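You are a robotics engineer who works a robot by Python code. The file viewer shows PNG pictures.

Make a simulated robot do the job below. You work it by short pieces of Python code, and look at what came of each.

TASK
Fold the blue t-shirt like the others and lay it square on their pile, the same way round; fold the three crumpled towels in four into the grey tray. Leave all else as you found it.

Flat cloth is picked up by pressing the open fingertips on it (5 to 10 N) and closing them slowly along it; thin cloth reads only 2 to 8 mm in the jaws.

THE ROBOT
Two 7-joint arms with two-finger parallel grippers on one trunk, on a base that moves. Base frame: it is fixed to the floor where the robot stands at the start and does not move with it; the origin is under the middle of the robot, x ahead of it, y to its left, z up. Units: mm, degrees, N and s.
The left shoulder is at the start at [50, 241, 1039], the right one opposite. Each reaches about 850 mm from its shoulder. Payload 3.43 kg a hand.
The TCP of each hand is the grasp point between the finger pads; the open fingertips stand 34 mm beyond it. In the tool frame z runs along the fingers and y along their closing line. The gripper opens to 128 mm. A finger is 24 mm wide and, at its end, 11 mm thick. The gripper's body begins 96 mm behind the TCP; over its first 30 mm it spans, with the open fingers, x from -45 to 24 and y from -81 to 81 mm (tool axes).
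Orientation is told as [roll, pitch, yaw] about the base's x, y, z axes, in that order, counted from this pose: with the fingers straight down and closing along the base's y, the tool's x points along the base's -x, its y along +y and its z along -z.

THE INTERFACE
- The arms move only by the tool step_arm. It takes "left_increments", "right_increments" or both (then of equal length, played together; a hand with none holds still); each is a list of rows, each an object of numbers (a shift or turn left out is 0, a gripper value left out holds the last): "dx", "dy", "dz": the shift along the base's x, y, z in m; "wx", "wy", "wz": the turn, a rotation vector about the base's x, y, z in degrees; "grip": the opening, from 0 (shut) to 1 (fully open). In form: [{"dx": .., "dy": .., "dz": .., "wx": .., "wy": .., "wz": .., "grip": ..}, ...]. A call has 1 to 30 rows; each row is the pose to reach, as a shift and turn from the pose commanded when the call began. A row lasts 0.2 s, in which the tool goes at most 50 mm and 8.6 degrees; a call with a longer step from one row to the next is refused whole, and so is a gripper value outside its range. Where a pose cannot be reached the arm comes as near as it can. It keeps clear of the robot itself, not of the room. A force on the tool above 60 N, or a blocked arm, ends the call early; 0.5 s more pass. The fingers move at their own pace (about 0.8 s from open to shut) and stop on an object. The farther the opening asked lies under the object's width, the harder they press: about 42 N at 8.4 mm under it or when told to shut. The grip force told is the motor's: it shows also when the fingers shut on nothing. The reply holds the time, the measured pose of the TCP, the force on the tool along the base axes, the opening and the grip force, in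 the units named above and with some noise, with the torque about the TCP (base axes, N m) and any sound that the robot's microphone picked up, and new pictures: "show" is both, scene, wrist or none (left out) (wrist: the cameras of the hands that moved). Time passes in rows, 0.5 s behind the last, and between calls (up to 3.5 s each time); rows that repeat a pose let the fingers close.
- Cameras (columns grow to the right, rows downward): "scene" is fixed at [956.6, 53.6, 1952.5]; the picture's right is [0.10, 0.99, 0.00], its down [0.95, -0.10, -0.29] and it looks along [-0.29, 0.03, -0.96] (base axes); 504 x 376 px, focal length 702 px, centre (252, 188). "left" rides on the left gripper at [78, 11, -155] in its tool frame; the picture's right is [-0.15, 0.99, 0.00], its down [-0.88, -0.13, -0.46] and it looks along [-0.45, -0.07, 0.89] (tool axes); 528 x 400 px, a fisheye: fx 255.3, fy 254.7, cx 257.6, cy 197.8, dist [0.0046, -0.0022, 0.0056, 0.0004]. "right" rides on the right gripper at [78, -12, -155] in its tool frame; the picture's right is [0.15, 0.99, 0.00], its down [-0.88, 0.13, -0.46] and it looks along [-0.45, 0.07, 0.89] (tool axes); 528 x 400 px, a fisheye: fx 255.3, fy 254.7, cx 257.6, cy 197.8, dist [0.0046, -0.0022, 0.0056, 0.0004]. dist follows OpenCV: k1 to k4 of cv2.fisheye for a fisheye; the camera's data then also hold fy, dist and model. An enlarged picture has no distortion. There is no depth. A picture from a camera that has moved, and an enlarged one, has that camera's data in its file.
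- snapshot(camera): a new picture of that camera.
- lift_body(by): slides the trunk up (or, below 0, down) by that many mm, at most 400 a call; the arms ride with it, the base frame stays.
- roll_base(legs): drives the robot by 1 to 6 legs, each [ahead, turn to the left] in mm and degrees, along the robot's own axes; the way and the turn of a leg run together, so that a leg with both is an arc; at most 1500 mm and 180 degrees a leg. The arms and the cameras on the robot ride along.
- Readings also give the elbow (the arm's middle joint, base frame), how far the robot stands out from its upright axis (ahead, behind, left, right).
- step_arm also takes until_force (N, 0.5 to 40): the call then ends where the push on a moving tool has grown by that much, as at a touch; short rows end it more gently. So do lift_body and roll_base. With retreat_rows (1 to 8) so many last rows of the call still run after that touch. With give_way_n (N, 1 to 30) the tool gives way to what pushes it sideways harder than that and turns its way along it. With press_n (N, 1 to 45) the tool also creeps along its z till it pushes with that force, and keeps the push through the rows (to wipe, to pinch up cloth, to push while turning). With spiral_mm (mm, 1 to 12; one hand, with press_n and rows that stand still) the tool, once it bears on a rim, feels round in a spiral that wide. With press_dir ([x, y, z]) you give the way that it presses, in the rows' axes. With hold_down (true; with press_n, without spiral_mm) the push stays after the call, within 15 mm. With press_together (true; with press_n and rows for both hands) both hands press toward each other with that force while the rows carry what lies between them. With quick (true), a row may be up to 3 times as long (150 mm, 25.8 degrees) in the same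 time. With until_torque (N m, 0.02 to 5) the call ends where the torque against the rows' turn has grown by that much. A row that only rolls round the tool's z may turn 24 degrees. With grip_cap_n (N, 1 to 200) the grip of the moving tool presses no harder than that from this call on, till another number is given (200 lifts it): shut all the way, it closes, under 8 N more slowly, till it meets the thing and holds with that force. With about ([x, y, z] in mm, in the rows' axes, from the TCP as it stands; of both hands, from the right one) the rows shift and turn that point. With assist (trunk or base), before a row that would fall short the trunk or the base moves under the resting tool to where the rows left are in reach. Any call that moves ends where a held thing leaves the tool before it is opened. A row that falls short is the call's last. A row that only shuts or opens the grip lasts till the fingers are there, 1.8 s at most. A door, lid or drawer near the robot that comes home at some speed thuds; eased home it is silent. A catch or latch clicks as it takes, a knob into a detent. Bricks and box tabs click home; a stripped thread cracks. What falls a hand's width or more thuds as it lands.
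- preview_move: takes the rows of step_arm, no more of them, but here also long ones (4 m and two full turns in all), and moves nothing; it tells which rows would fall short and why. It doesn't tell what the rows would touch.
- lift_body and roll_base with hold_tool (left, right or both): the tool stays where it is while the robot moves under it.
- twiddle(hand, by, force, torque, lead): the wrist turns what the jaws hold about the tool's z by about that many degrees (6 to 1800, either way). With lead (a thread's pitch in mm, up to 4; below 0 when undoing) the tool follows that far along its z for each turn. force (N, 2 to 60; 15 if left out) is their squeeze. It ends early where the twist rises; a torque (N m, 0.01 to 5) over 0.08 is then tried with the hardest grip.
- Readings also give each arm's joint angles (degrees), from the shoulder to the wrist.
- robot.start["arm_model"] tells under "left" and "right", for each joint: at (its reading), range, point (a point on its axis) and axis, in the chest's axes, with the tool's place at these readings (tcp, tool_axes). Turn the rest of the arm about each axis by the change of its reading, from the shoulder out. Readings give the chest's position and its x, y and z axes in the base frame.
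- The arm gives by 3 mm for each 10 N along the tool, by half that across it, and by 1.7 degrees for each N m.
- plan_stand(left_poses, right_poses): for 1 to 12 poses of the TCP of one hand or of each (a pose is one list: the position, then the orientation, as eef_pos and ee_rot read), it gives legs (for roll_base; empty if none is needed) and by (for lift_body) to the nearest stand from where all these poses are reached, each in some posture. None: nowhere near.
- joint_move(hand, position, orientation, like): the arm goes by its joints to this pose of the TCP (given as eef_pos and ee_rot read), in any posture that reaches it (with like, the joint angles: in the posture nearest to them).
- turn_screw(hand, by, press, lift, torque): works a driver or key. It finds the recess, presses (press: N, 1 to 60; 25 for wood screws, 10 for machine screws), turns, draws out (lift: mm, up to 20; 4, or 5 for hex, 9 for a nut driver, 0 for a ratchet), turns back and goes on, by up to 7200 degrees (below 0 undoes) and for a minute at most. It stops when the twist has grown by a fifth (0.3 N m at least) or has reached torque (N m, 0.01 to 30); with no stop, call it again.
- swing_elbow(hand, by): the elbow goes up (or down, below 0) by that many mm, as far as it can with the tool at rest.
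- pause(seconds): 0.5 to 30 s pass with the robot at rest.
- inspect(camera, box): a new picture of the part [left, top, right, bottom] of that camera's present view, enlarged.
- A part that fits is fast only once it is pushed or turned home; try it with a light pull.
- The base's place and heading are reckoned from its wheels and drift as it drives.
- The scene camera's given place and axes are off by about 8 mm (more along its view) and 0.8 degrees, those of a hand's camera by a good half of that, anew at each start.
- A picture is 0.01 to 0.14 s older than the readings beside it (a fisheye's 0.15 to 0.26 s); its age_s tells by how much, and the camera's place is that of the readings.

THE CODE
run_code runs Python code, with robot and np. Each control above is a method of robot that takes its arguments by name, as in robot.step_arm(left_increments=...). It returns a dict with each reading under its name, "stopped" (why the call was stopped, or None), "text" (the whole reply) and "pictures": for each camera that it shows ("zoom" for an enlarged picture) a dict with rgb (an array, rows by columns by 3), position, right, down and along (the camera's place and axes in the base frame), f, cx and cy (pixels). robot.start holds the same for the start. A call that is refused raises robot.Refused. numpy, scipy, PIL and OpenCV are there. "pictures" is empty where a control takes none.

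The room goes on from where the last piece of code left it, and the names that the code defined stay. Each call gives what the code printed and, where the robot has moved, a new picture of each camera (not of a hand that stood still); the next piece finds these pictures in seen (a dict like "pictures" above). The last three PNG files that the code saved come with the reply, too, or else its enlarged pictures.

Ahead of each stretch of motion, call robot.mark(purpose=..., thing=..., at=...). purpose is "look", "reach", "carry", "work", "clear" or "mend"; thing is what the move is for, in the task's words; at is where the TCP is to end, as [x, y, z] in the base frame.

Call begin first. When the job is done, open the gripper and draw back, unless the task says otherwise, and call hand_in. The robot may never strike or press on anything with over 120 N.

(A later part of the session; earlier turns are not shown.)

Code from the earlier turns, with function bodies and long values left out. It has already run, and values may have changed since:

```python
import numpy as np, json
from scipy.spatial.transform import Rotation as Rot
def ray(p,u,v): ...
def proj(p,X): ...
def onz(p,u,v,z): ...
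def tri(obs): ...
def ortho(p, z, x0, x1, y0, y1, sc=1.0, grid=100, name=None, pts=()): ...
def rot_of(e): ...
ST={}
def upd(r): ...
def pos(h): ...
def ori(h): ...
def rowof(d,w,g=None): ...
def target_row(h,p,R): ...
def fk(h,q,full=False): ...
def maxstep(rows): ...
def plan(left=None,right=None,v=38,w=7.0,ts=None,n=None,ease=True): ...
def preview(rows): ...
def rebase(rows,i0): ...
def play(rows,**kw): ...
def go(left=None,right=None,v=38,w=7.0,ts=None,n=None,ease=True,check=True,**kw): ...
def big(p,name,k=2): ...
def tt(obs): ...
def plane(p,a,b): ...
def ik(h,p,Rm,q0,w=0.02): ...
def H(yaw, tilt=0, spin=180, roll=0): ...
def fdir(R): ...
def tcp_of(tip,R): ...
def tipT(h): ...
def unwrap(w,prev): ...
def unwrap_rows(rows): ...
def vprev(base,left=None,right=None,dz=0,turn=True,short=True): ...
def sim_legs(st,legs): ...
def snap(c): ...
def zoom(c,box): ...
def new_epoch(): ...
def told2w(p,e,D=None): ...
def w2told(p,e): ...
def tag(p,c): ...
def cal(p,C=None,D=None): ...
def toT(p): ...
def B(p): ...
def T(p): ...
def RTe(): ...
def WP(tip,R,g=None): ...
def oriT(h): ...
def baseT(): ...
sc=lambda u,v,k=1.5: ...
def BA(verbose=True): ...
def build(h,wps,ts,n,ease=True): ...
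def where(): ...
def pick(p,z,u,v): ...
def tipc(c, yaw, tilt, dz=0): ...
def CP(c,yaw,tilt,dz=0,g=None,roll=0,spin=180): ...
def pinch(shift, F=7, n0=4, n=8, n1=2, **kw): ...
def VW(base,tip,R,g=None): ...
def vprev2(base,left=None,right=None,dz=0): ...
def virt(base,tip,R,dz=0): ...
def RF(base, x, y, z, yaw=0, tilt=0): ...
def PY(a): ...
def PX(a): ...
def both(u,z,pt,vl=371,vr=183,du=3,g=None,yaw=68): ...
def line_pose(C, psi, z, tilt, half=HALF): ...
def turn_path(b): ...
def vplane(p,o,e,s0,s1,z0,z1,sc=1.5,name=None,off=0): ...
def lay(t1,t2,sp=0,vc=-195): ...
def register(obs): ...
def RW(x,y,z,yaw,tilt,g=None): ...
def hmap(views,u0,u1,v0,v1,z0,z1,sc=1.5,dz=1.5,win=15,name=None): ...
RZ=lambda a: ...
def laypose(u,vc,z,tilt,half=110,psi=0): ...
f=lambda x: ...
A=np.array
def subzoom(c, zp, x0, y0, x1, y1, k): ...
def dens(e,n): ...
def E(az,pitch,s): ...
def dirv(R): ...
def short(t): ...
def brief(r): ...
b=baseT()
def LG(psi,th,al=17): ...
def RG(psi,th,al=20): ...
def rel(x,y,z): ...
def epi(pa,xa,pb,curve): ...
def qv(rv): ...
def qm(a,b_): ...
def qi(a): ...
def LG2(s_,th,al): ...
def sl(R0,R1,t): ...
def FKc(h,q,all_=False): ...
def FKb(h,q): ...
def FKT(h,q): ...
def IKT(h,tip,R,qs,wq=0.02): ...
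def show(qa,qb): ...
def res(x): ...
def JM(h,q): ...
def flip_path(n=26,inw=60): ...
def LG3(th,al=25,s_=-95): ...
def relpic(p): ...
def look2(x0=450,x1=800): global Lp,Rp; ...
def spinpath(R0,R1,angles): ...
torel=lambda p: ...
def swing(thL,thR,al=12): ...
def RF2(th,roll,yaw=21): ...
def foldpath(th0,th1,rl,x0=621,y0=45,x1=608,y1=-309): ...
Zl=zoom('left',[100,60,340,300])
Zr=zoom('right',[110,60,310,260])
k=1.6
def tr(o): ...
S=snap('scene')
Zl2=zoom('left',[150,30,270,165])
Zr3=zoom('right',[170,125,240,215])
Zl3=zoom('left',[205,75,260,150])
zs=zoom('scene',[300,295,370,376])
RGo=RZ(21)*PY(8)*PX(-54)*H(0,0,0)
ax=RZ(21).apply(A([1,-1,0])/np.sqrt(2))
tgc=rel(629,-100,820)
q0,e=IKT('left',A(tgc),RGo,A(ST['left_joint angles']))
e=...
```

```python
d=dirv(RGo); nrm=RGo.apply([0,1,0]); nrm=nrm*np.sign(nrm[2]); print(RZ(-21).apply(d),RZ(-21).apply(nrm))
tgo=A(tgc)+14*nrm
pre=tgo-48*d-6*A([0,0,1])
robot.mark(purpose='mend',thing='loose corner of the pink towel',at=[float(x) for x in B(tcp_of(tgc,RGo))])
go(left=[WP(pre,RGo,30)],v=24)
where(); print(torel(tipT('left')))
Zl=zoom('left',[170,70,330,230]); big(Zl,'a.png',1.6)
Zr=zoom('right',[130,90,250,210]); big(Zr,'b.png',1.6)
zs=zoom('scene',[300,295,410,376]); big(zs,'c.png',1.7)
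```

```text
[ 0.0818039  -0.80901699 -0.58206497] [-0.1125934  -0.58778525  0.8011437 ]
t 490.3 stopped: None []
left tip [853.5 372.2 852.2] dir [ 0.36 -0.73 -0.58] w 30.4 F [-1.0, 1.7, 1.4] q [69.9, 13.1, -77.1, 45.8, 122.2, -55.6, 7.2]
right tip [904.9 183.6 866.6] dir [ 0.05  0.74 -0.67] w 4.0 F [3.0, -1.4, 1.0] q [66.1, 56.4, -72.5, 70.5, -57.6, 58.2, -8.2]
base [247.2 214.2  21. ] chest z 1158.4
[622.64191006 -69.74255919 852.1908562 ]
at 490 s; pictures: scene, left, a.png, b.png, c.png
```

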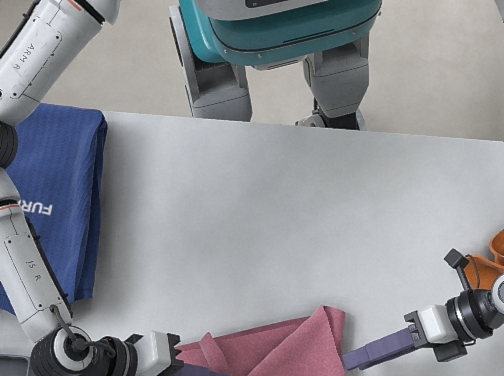

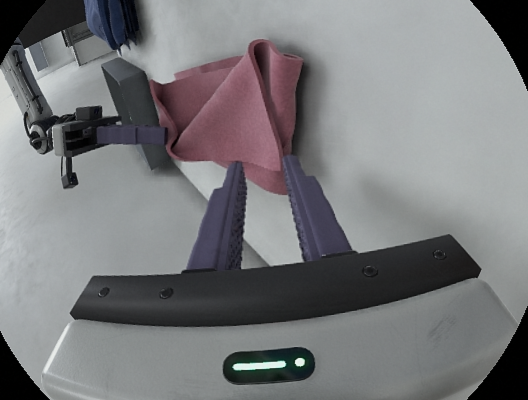

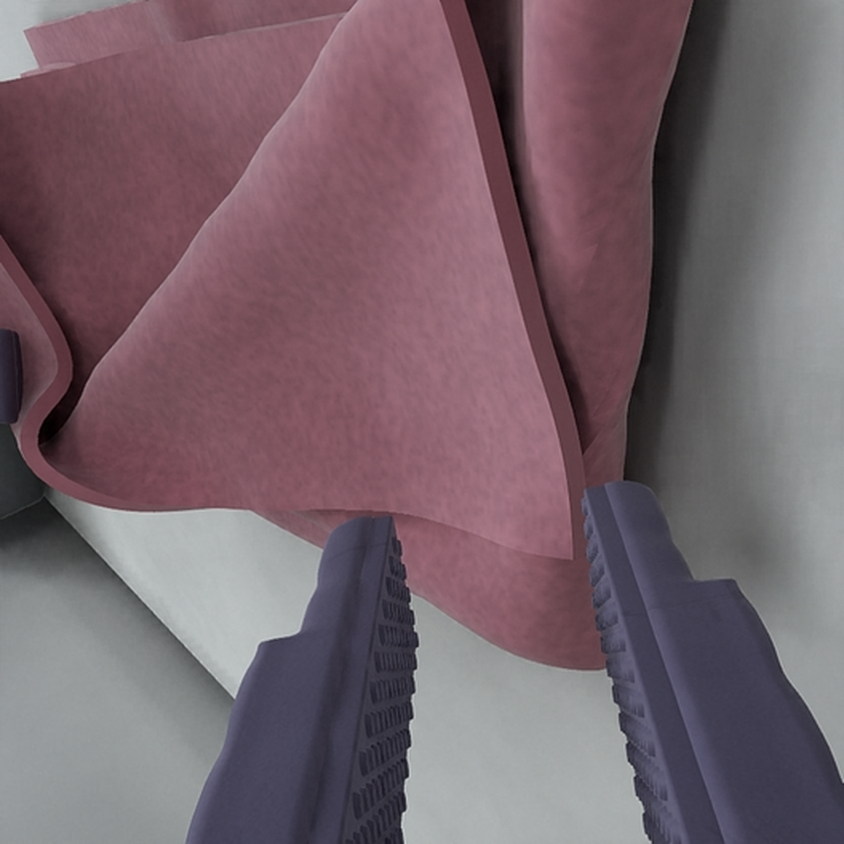

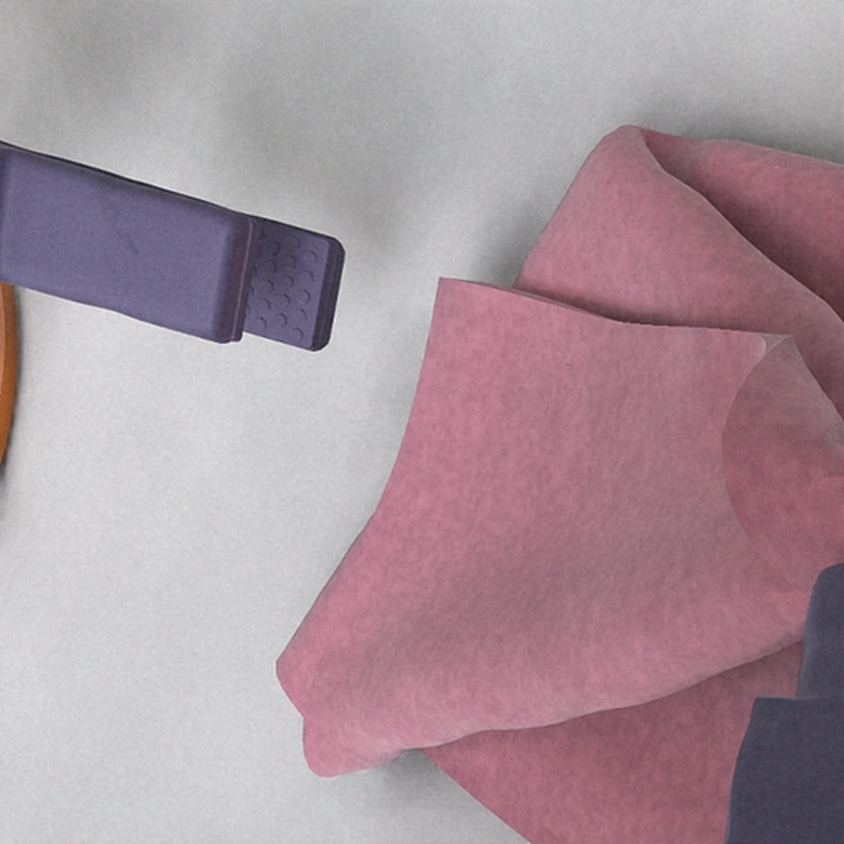

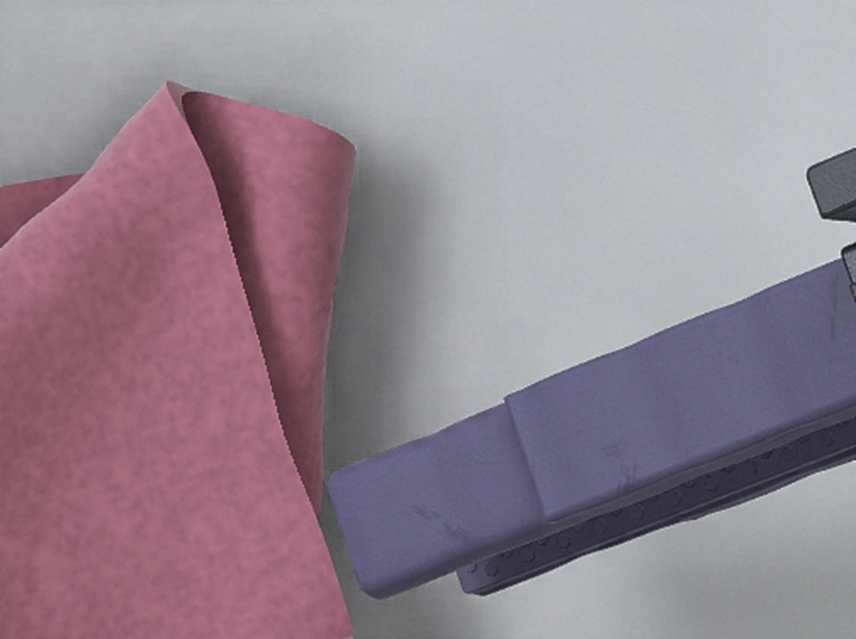

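```python
cO,e=tr([(Zl,572/k,558/k),(Zr,441/k,278/k)]); print(cO,e)
lf=A(rel(cO[0]-11,cO[1]-20,816.5))
p1=A(rel(cO[0]-13,cO[1]+9,816))+15*nrm; p2=lf+15*nrm
go(left=[WP(p1,RGo,30),WP(p2,RGo,30)],v=12)
go(left=[WP(lf+2*nrm,RGo,0)],n=4)
where()
Zl=zoom('left',[170,70,330,230]); big(Zl,'a.png',1.6)
Zr=zoom('right',[130,90,250,210]); big(Zr,'b.png',1.6)
```

```text
[639. -82. 828.] [0.1, 0.1]
t 492.2 stopped: None []
t 493.4 stopped: None []
left tip [870.5 342.2 819.1] dir [ 0.37 -0.73 -0.58] w 6.0 F [-0.7, 0.1, 3.5] q [67.2, 4.4, -74.9, 34.4, 120.8, -54.6, 1.7]
right tip [904.8 183.8 866.4] dir [ 0.05  0.74 -0.67] w 4.0 F [1.8, -0.9, 0.1] q [66.0, 56.4, -72.5, 70.4, -57.6, 58.3, -8.2]
base [247.2 214.2  21. ] chest z 1158.4
at 494 s; pictures: scene, left, a.png, b.png
```

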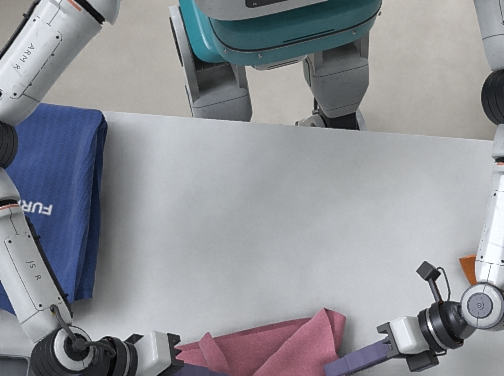

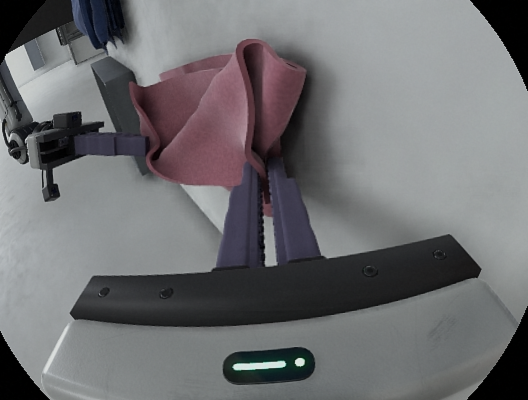

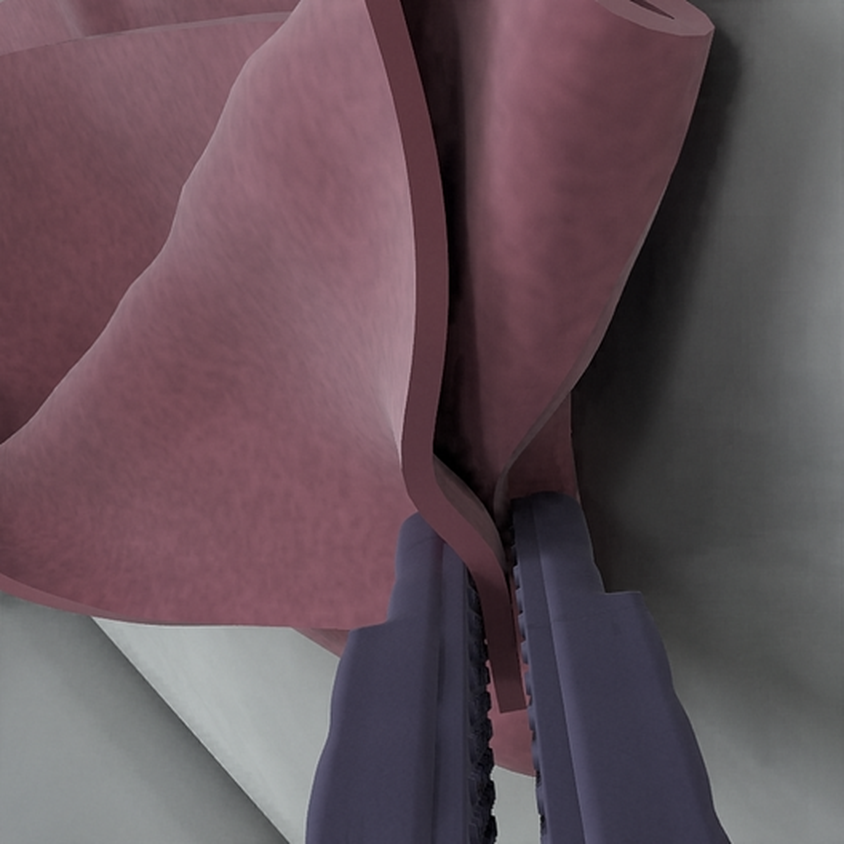

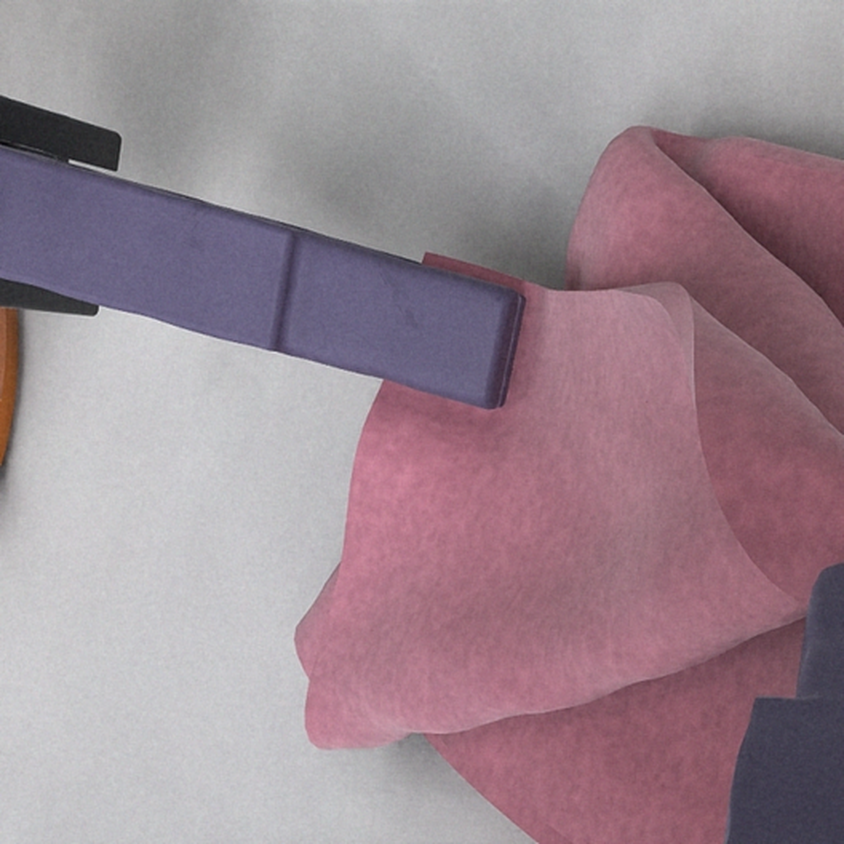

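```python
p0=tipT('left')
go(left=[WP(p0+5*nrm,RGo,16),WP(p0+5*nrm+A([0,0,20]),RGo,16)],ts=[0.5,1],n=7)
where()
Zl=zoom('left',[200,100,320,220]); big(Zl,'a.png',1.6)
Zr=zoom('right',[130,90,250,210]); big(Zr,'b.png',1.6)
```

```text
t 495.2 stopped: None []
left tip [871.1 339.5 842.5] dir [ 0.37 -0.73 -0.58] w 16.4 F [-0.6, 0.4, 2.0] q [70.3, 6.4, -78.8, 38.8, 123.4, -53.6, 5.9]
right tip [904.9 183.6 866.6] dir [ 0.05  0.74 -0.67] w 4.0 F [1.5, -1.5, 0.4] q [66.1, 56.4, -72.5, 70.5, -57.6, 58.3, -8.1]
base [247.2 214.2  21. ] chest z 1157.9
at 495 s; pictures: scene, left, a.png, b.png
```

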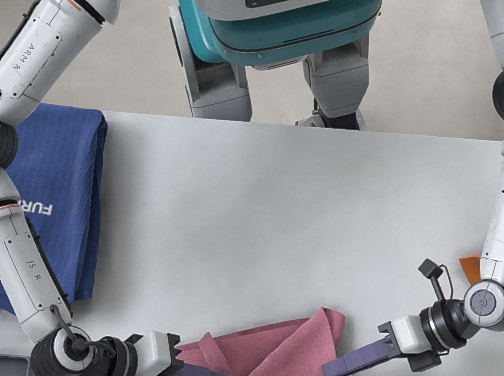

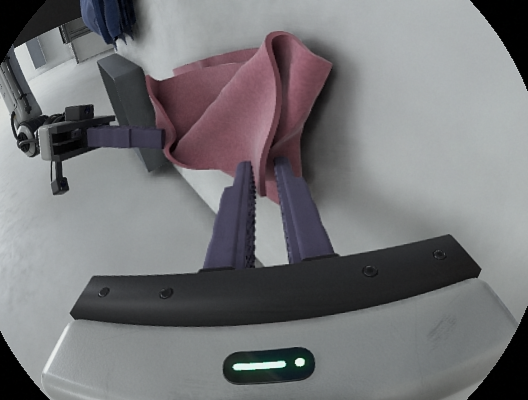

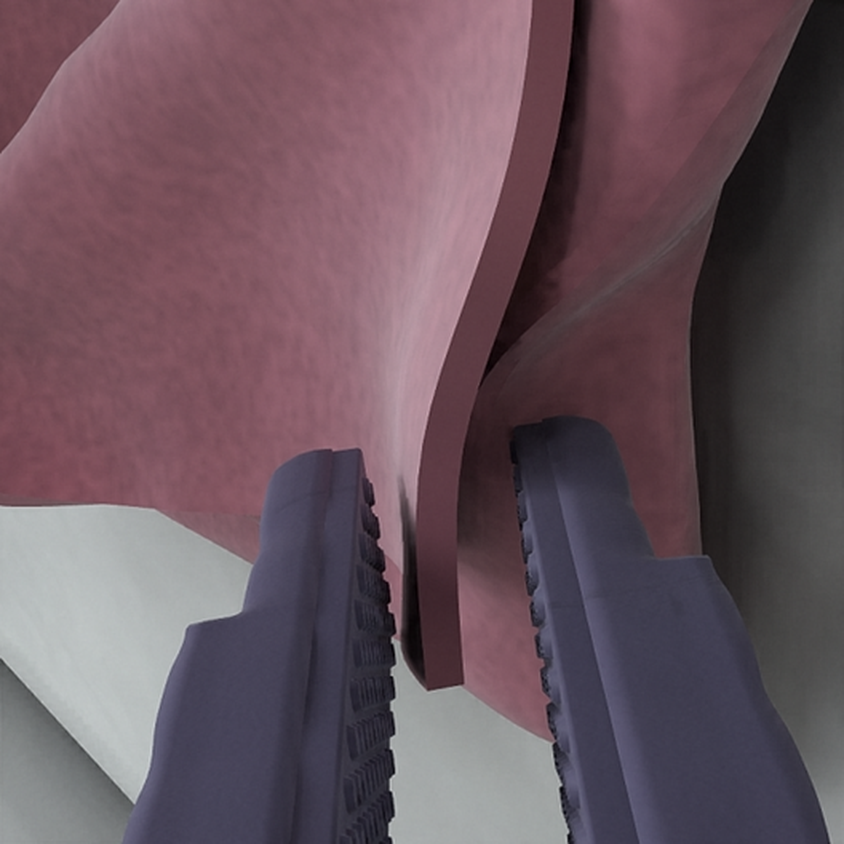

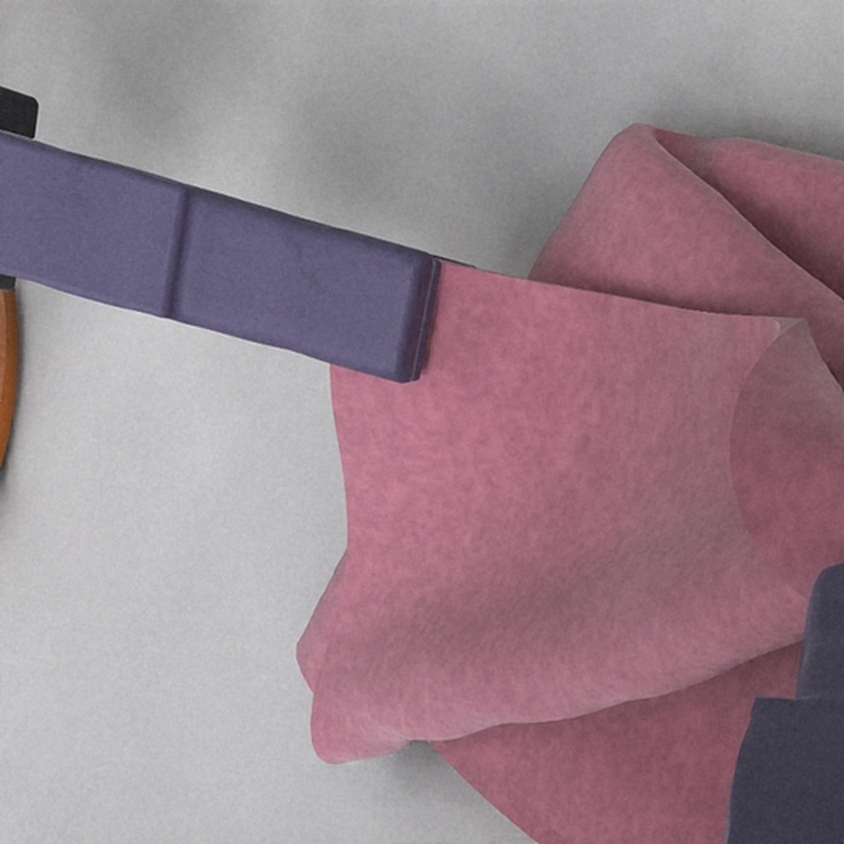

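```python
play({'left':[rowof([0,0,0],[0,0,0],0)]})
print(ST['left_gripper_width'])
RL1=Rot.from_rotvec(ax*10,degrees=True)*RGo; RL2=Rot.from_rotvec(ax*22,degrees=True)*RGo
L=[WP(rel(622,-125,895),RL1),WP(rel(600,-190,940),RL2)]
R=[WP(rel(603,-275,852),RF2(22,46,17.5)),WP(rel(603,-286,832),RF2(22,48,17.5))]
robot.mark(purpose='mend',thing='outer ply of the pink towel',at=[float(x) for x in L[-1][0]])
go(left=L,right=R,v=18)
where(); look2(480,760)
Zl=zoom('left',[60,0,360,300]); big(Zl,'a.png',1.7)
Zr=zoom('right',[120,50,440,330]); big(Zr,'b.png',1.7)
```

```text
t 496.0 stopped: None []
2.8
t 498.5 stopped: None []
left tip [875.1 251.9 939.5] dir [ 0.47 -0.49 -0.73] w 2.8 F [0.1, 0.0, 0.6] q [91.3, 2.0, -96.1, 62.3, 101.1, -42.8, 44.4]
right tip [912.4 163.1 831.8] dir [ 0.02  0.78 -0.62] w 4.0 F [1.8, -1.4, 0.2] q [60.5, 53.2, -69.0, 58.8, -50.5, 62.8, -21.8]
base [247.2 214.2  21. ] chest z 1156.5
at 498 s; pictures: scene, right, left, c.png, a.png, b.png
```

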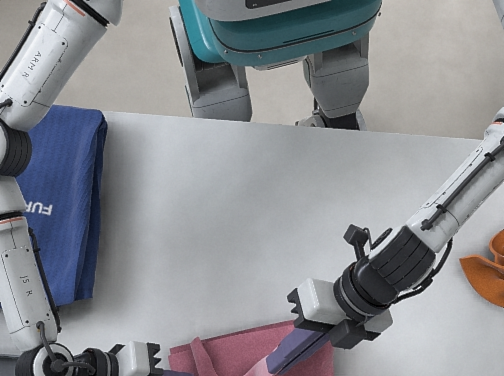

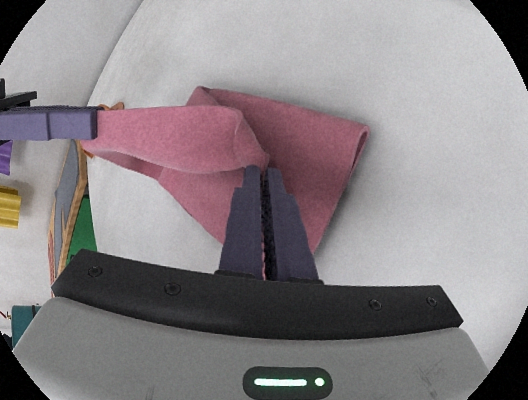

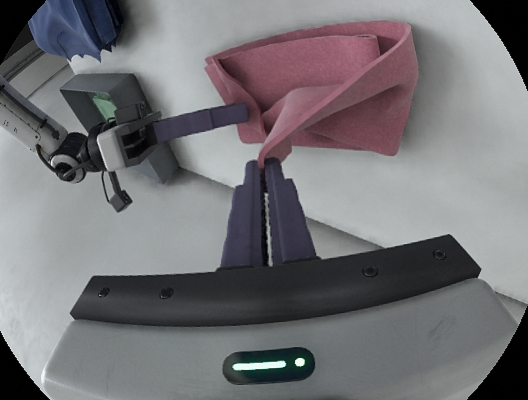

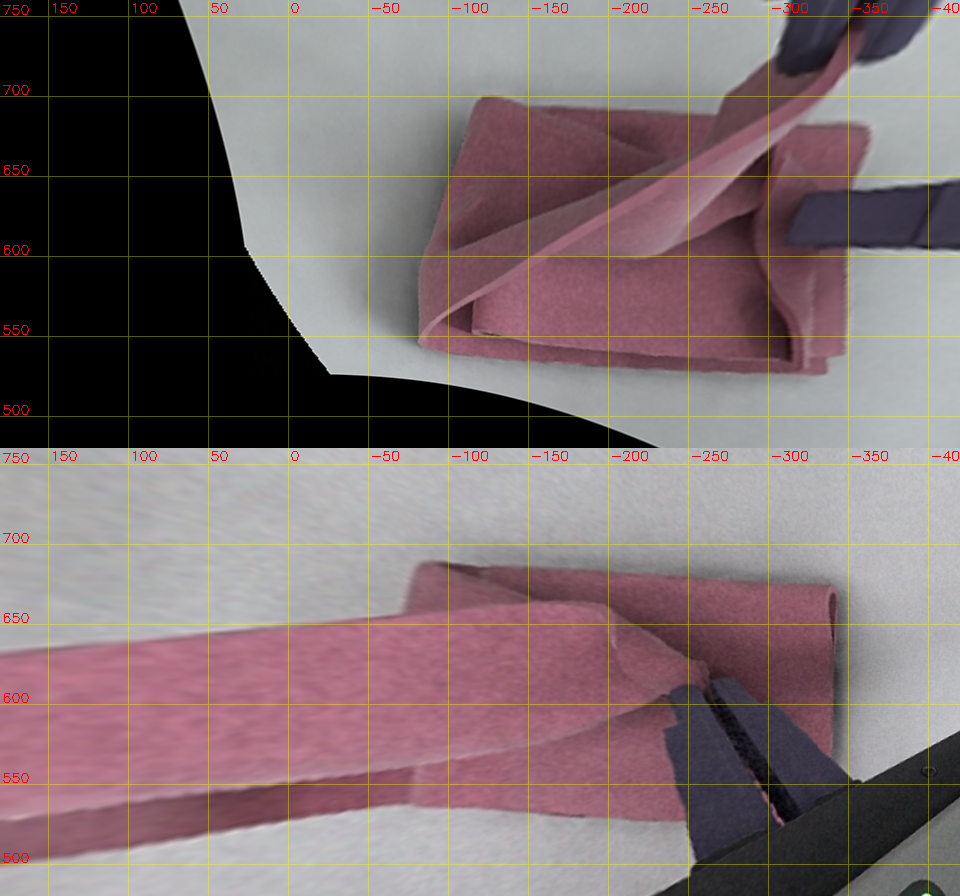

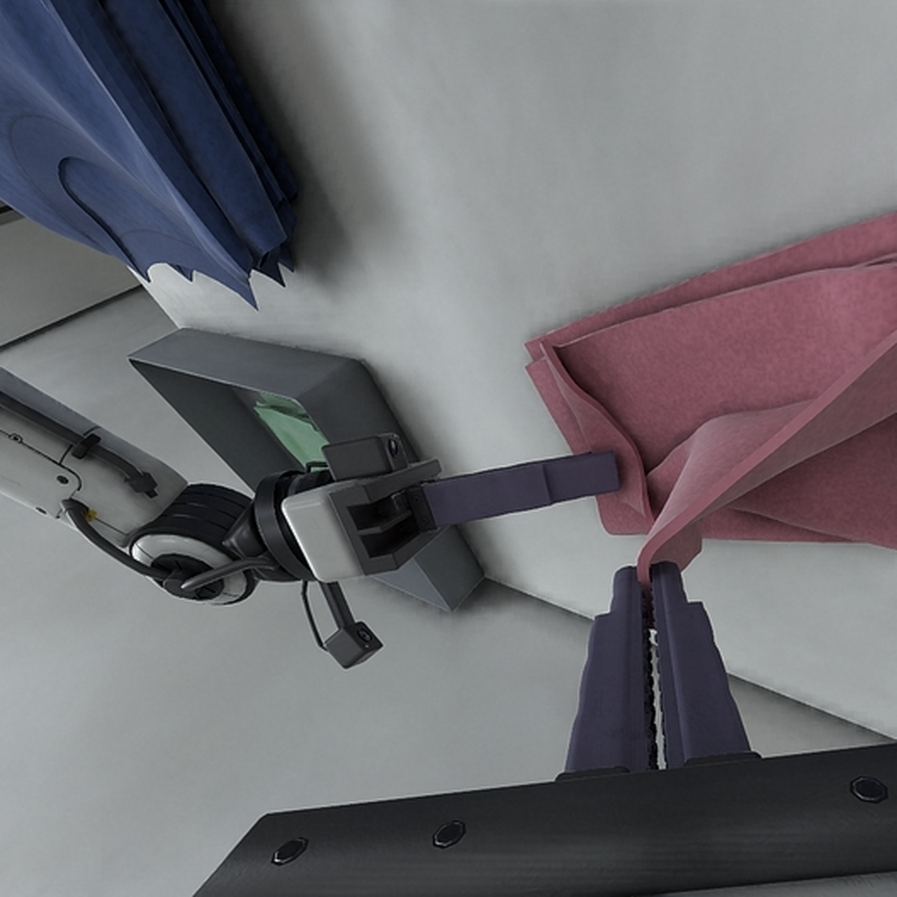

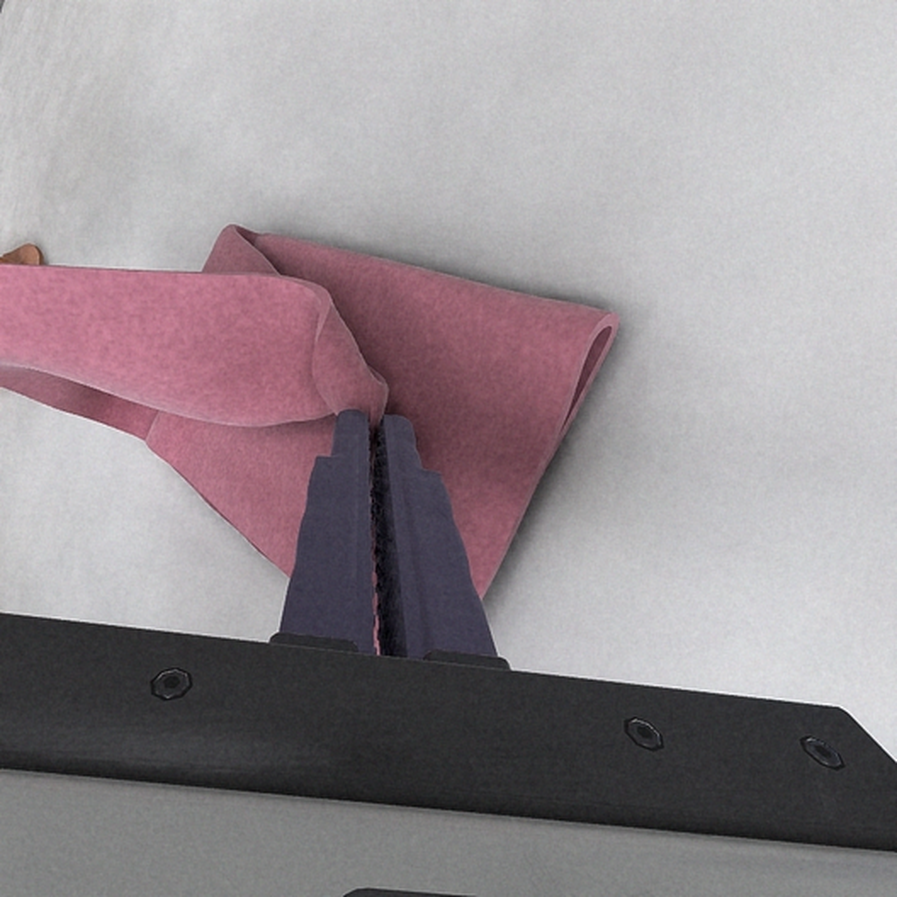

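```python
RRn=oriT('right'); nr=RRn.apply([0,1,0]); nr=nr*np.sign(nr[2]); p0=tipT('right'); ey=RZ(17.5).apply([0,1,0])
RL3=Rot.from_rotvec(ax*26,degrees=True)*RGo
R=[WP(p0+14*nr,RRn,34),WP(p0+14*nr-55*ey+[0,0,3],RF2(24,44,17.5),36),WP(rel(600,-385,885),RF2(26,36,17.5),36)]
L=[WP(rel(600,-195,940),RL2),WP(rel(596,-215,938),RL2),WP(rel(588,-255,925),RL3)]
robot.mark(purpose='mend',thing='outer ply of the pink towel',at=[float(x) for x in L[-1][0]])
go(left=L,right=R,ts=[0.36,0.68,1],n=12)
where(); look2(480,760)
Zl=zoom('left',[130,0,430,240]); big(Zl,'a.png',1.7)
Zr=zoom('right',[100,30,400,260]); big(Zr,'b.png',1.7)
```

```text
t 501.2 stopped: None []
left tip [887.6 186.6 925.2] dir [ 0.49 -0.45 -0.75] w 2.4 F [1.3, 0.2, 2.8] q [91.3, -10.9, -99.6, 52.1, 97.9, -41.5, 48.5]
right tip [945.5  69.8 884.9] dir [ 0.15  0.67 -0.73] w 34.0 F [4.0, -0.4, -0.7] q [67.5, 63.3, -69.2, 63.7, -59.6, 65.1, -16.7]
base [247.2 214.2  21. ] chest z 1158.2
at 501 s; pictures: scene, right, left, c.png, a.png, b.png
```

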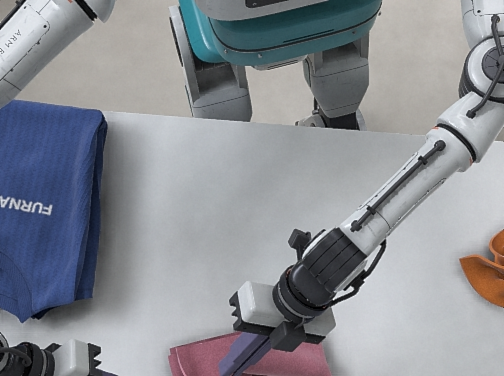

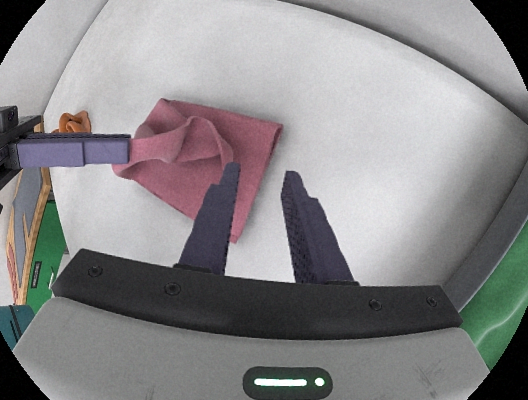

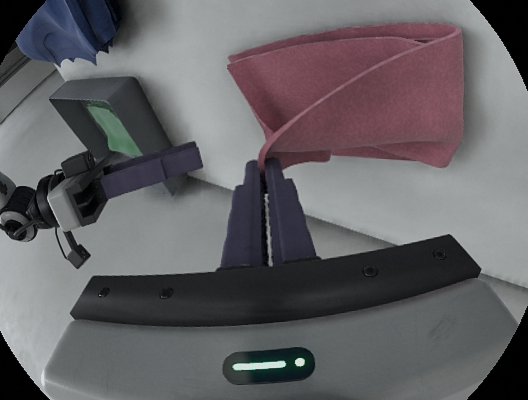

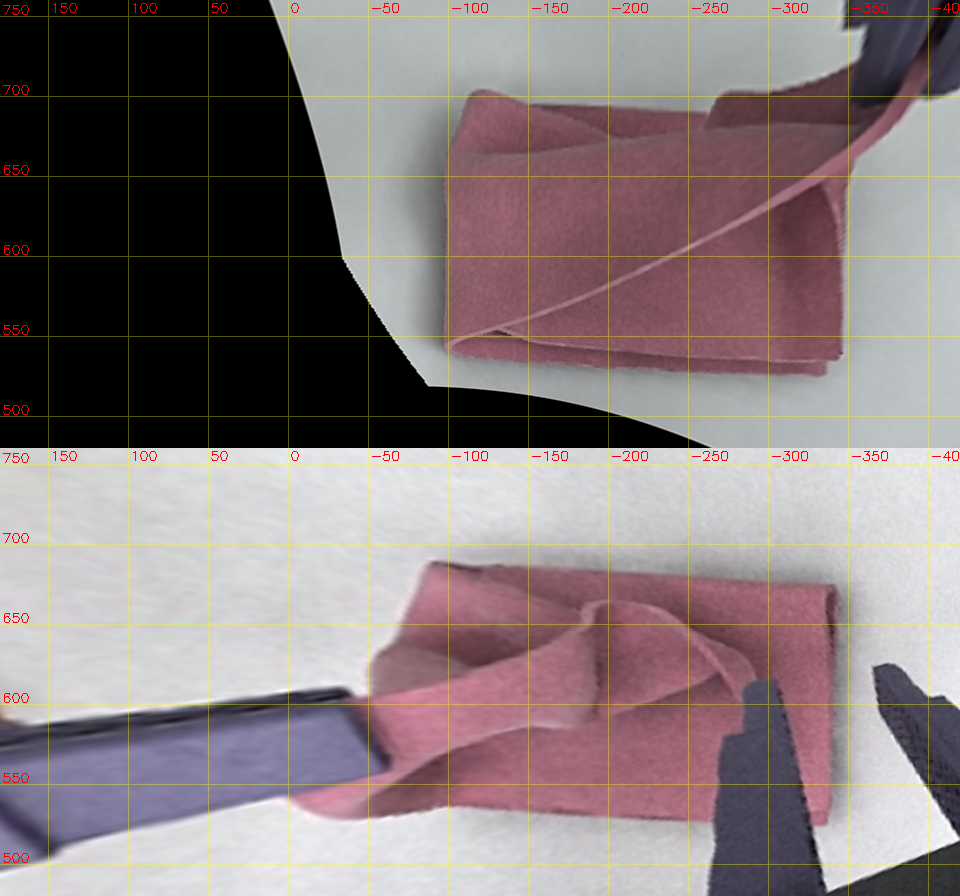

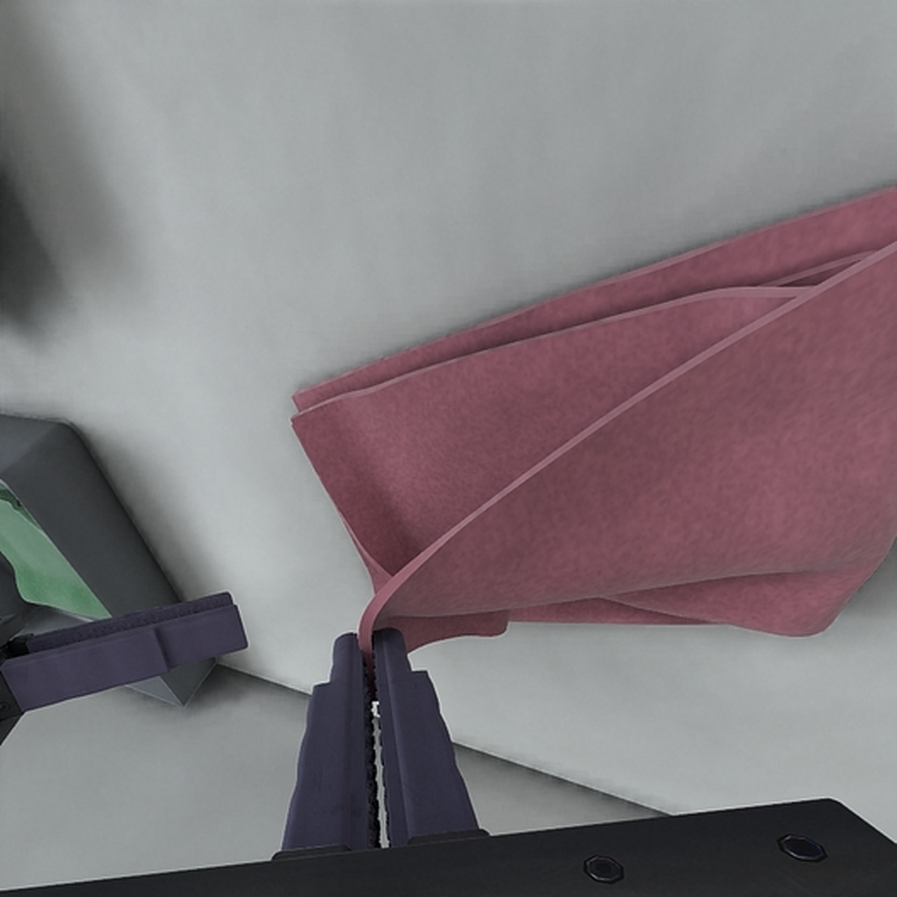

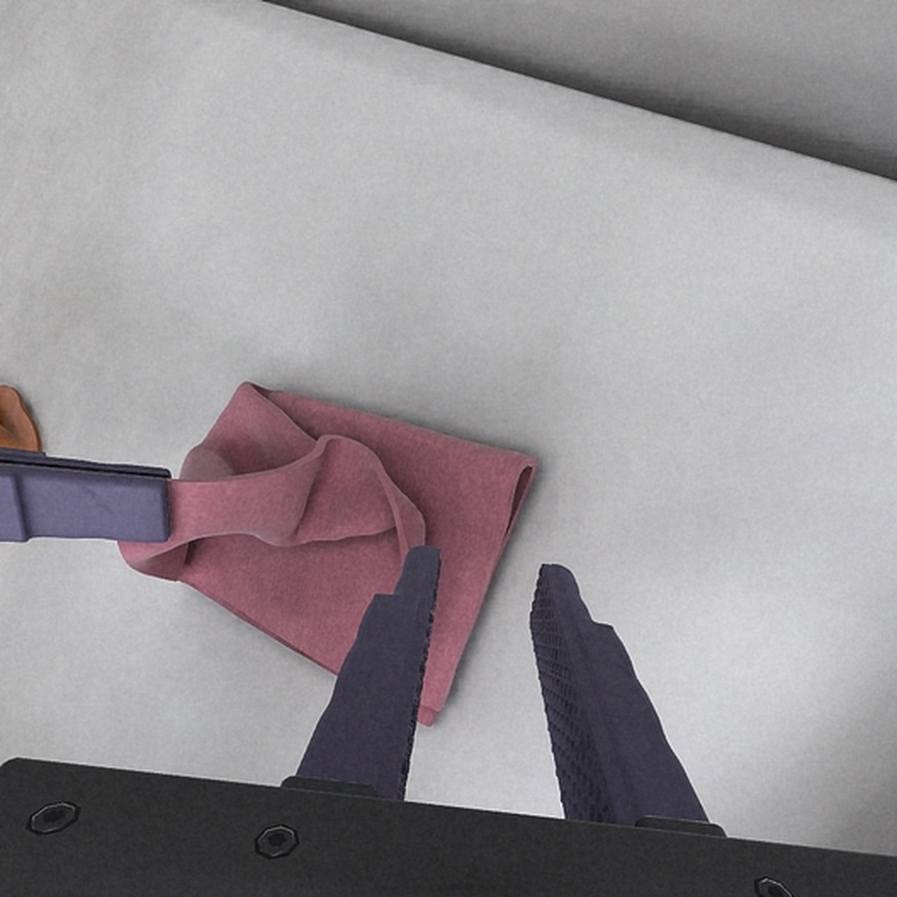

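```python
Zr=zoom('right',[130,85,260,215]); big(Zr,'a.png',1.7)
Zl=zoom('left',[240,110,360,200]); big(Zl,'b.png',1.7)
```

```text
at 501 s; pictures: a.png, b.png
```

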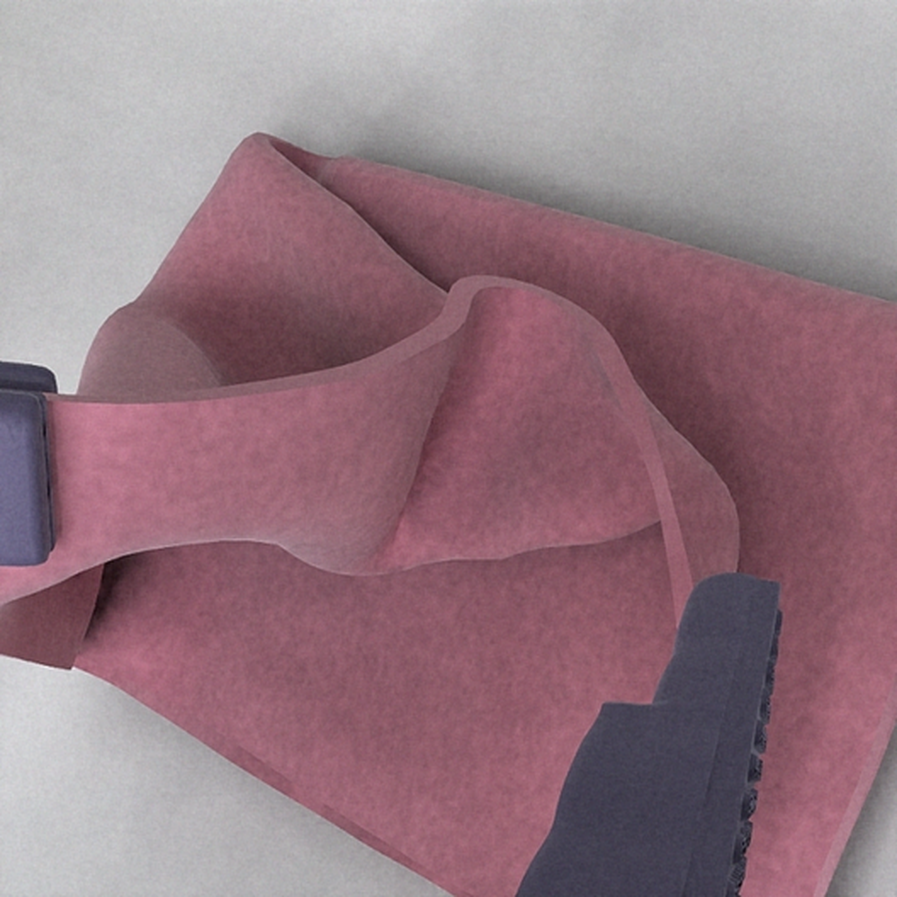

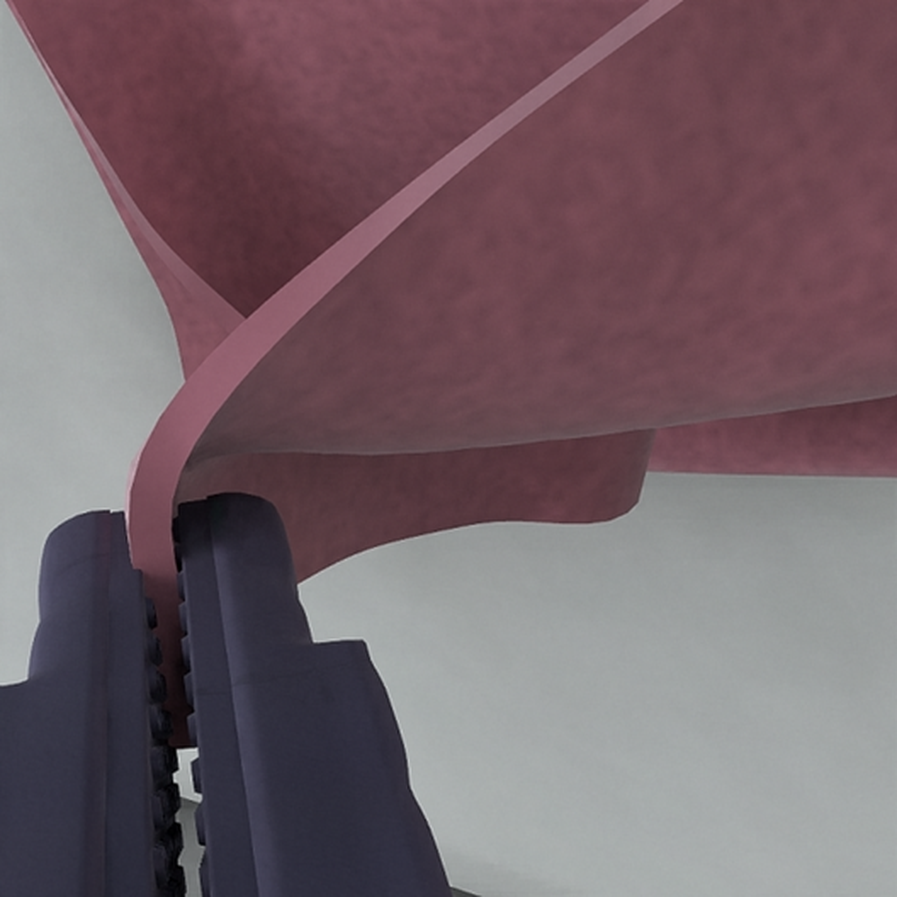

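```python
ZrB=Zr
RRm=RG(18,12,38)
tg=A(rel(652,-240,828)); pre=tg-75*dirv(RRm)
print(torel(pre),short(vprev2(b,right=[(pre,RRm),(tg,RRm),(rel(668,-325,826),RG(18,12,52))])))
print(short(vprev2(b,left=[(rel(565,-245,915),RL3)])))
robot.mark(purpose='mend',thing='far fold corner of the pink towel',at=[float(x) for x in B(tcp_of(tg,RRm))])
RRn=oriT('right')
go(left=[WP(rel(576,-250,920),RL3),WP(rel(566,-245,915),RL3)],right=[WP(rel(625,-355,895),sl(RRn,RRm,0.6),36),WP(pre,RRm,36)],v=24)
where()
Zr=zoom('right',[150,40,370,260]); big(Zr,'a.png',1.7)
Zl=zoom('left',[160,40,400,230]); big(Zl,'b.png',1.7)
```

```text
[ 637.31101958 -285.46776098  885.8093121 ] right hand would fall short: row 3 (row 3: the arm is stretched; short by 57.0 mm and 10.0 degrees; no clear posture reaches the last pose from here; it does with the base 100.0 mm ahead and 0.0 to the left and the trunk moved by 
OK
t 504.2 stopped: None []
left tip [863.6 188.6 915.4] dir [ 0.49 -0.44 -0.75] w 2.4 F [0.4, 1.7, 2.6] q [92.7, -6.9, -102.6, 62.3, 93.1, -38.8, 57.4]
right tip [943.7 176.3 885.7] dir [-0.04  0.63 -0.77] w 34.0 F [4.1, -0.6, 1.0] q [73.3, 42.6, -66.1, 47.4, -69.6, 78.2, -93.1]
base [247.2 214.2  21. ] chest z 1158.2
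at 504 s; pictures: scene, right, left, a.png, b.png
```

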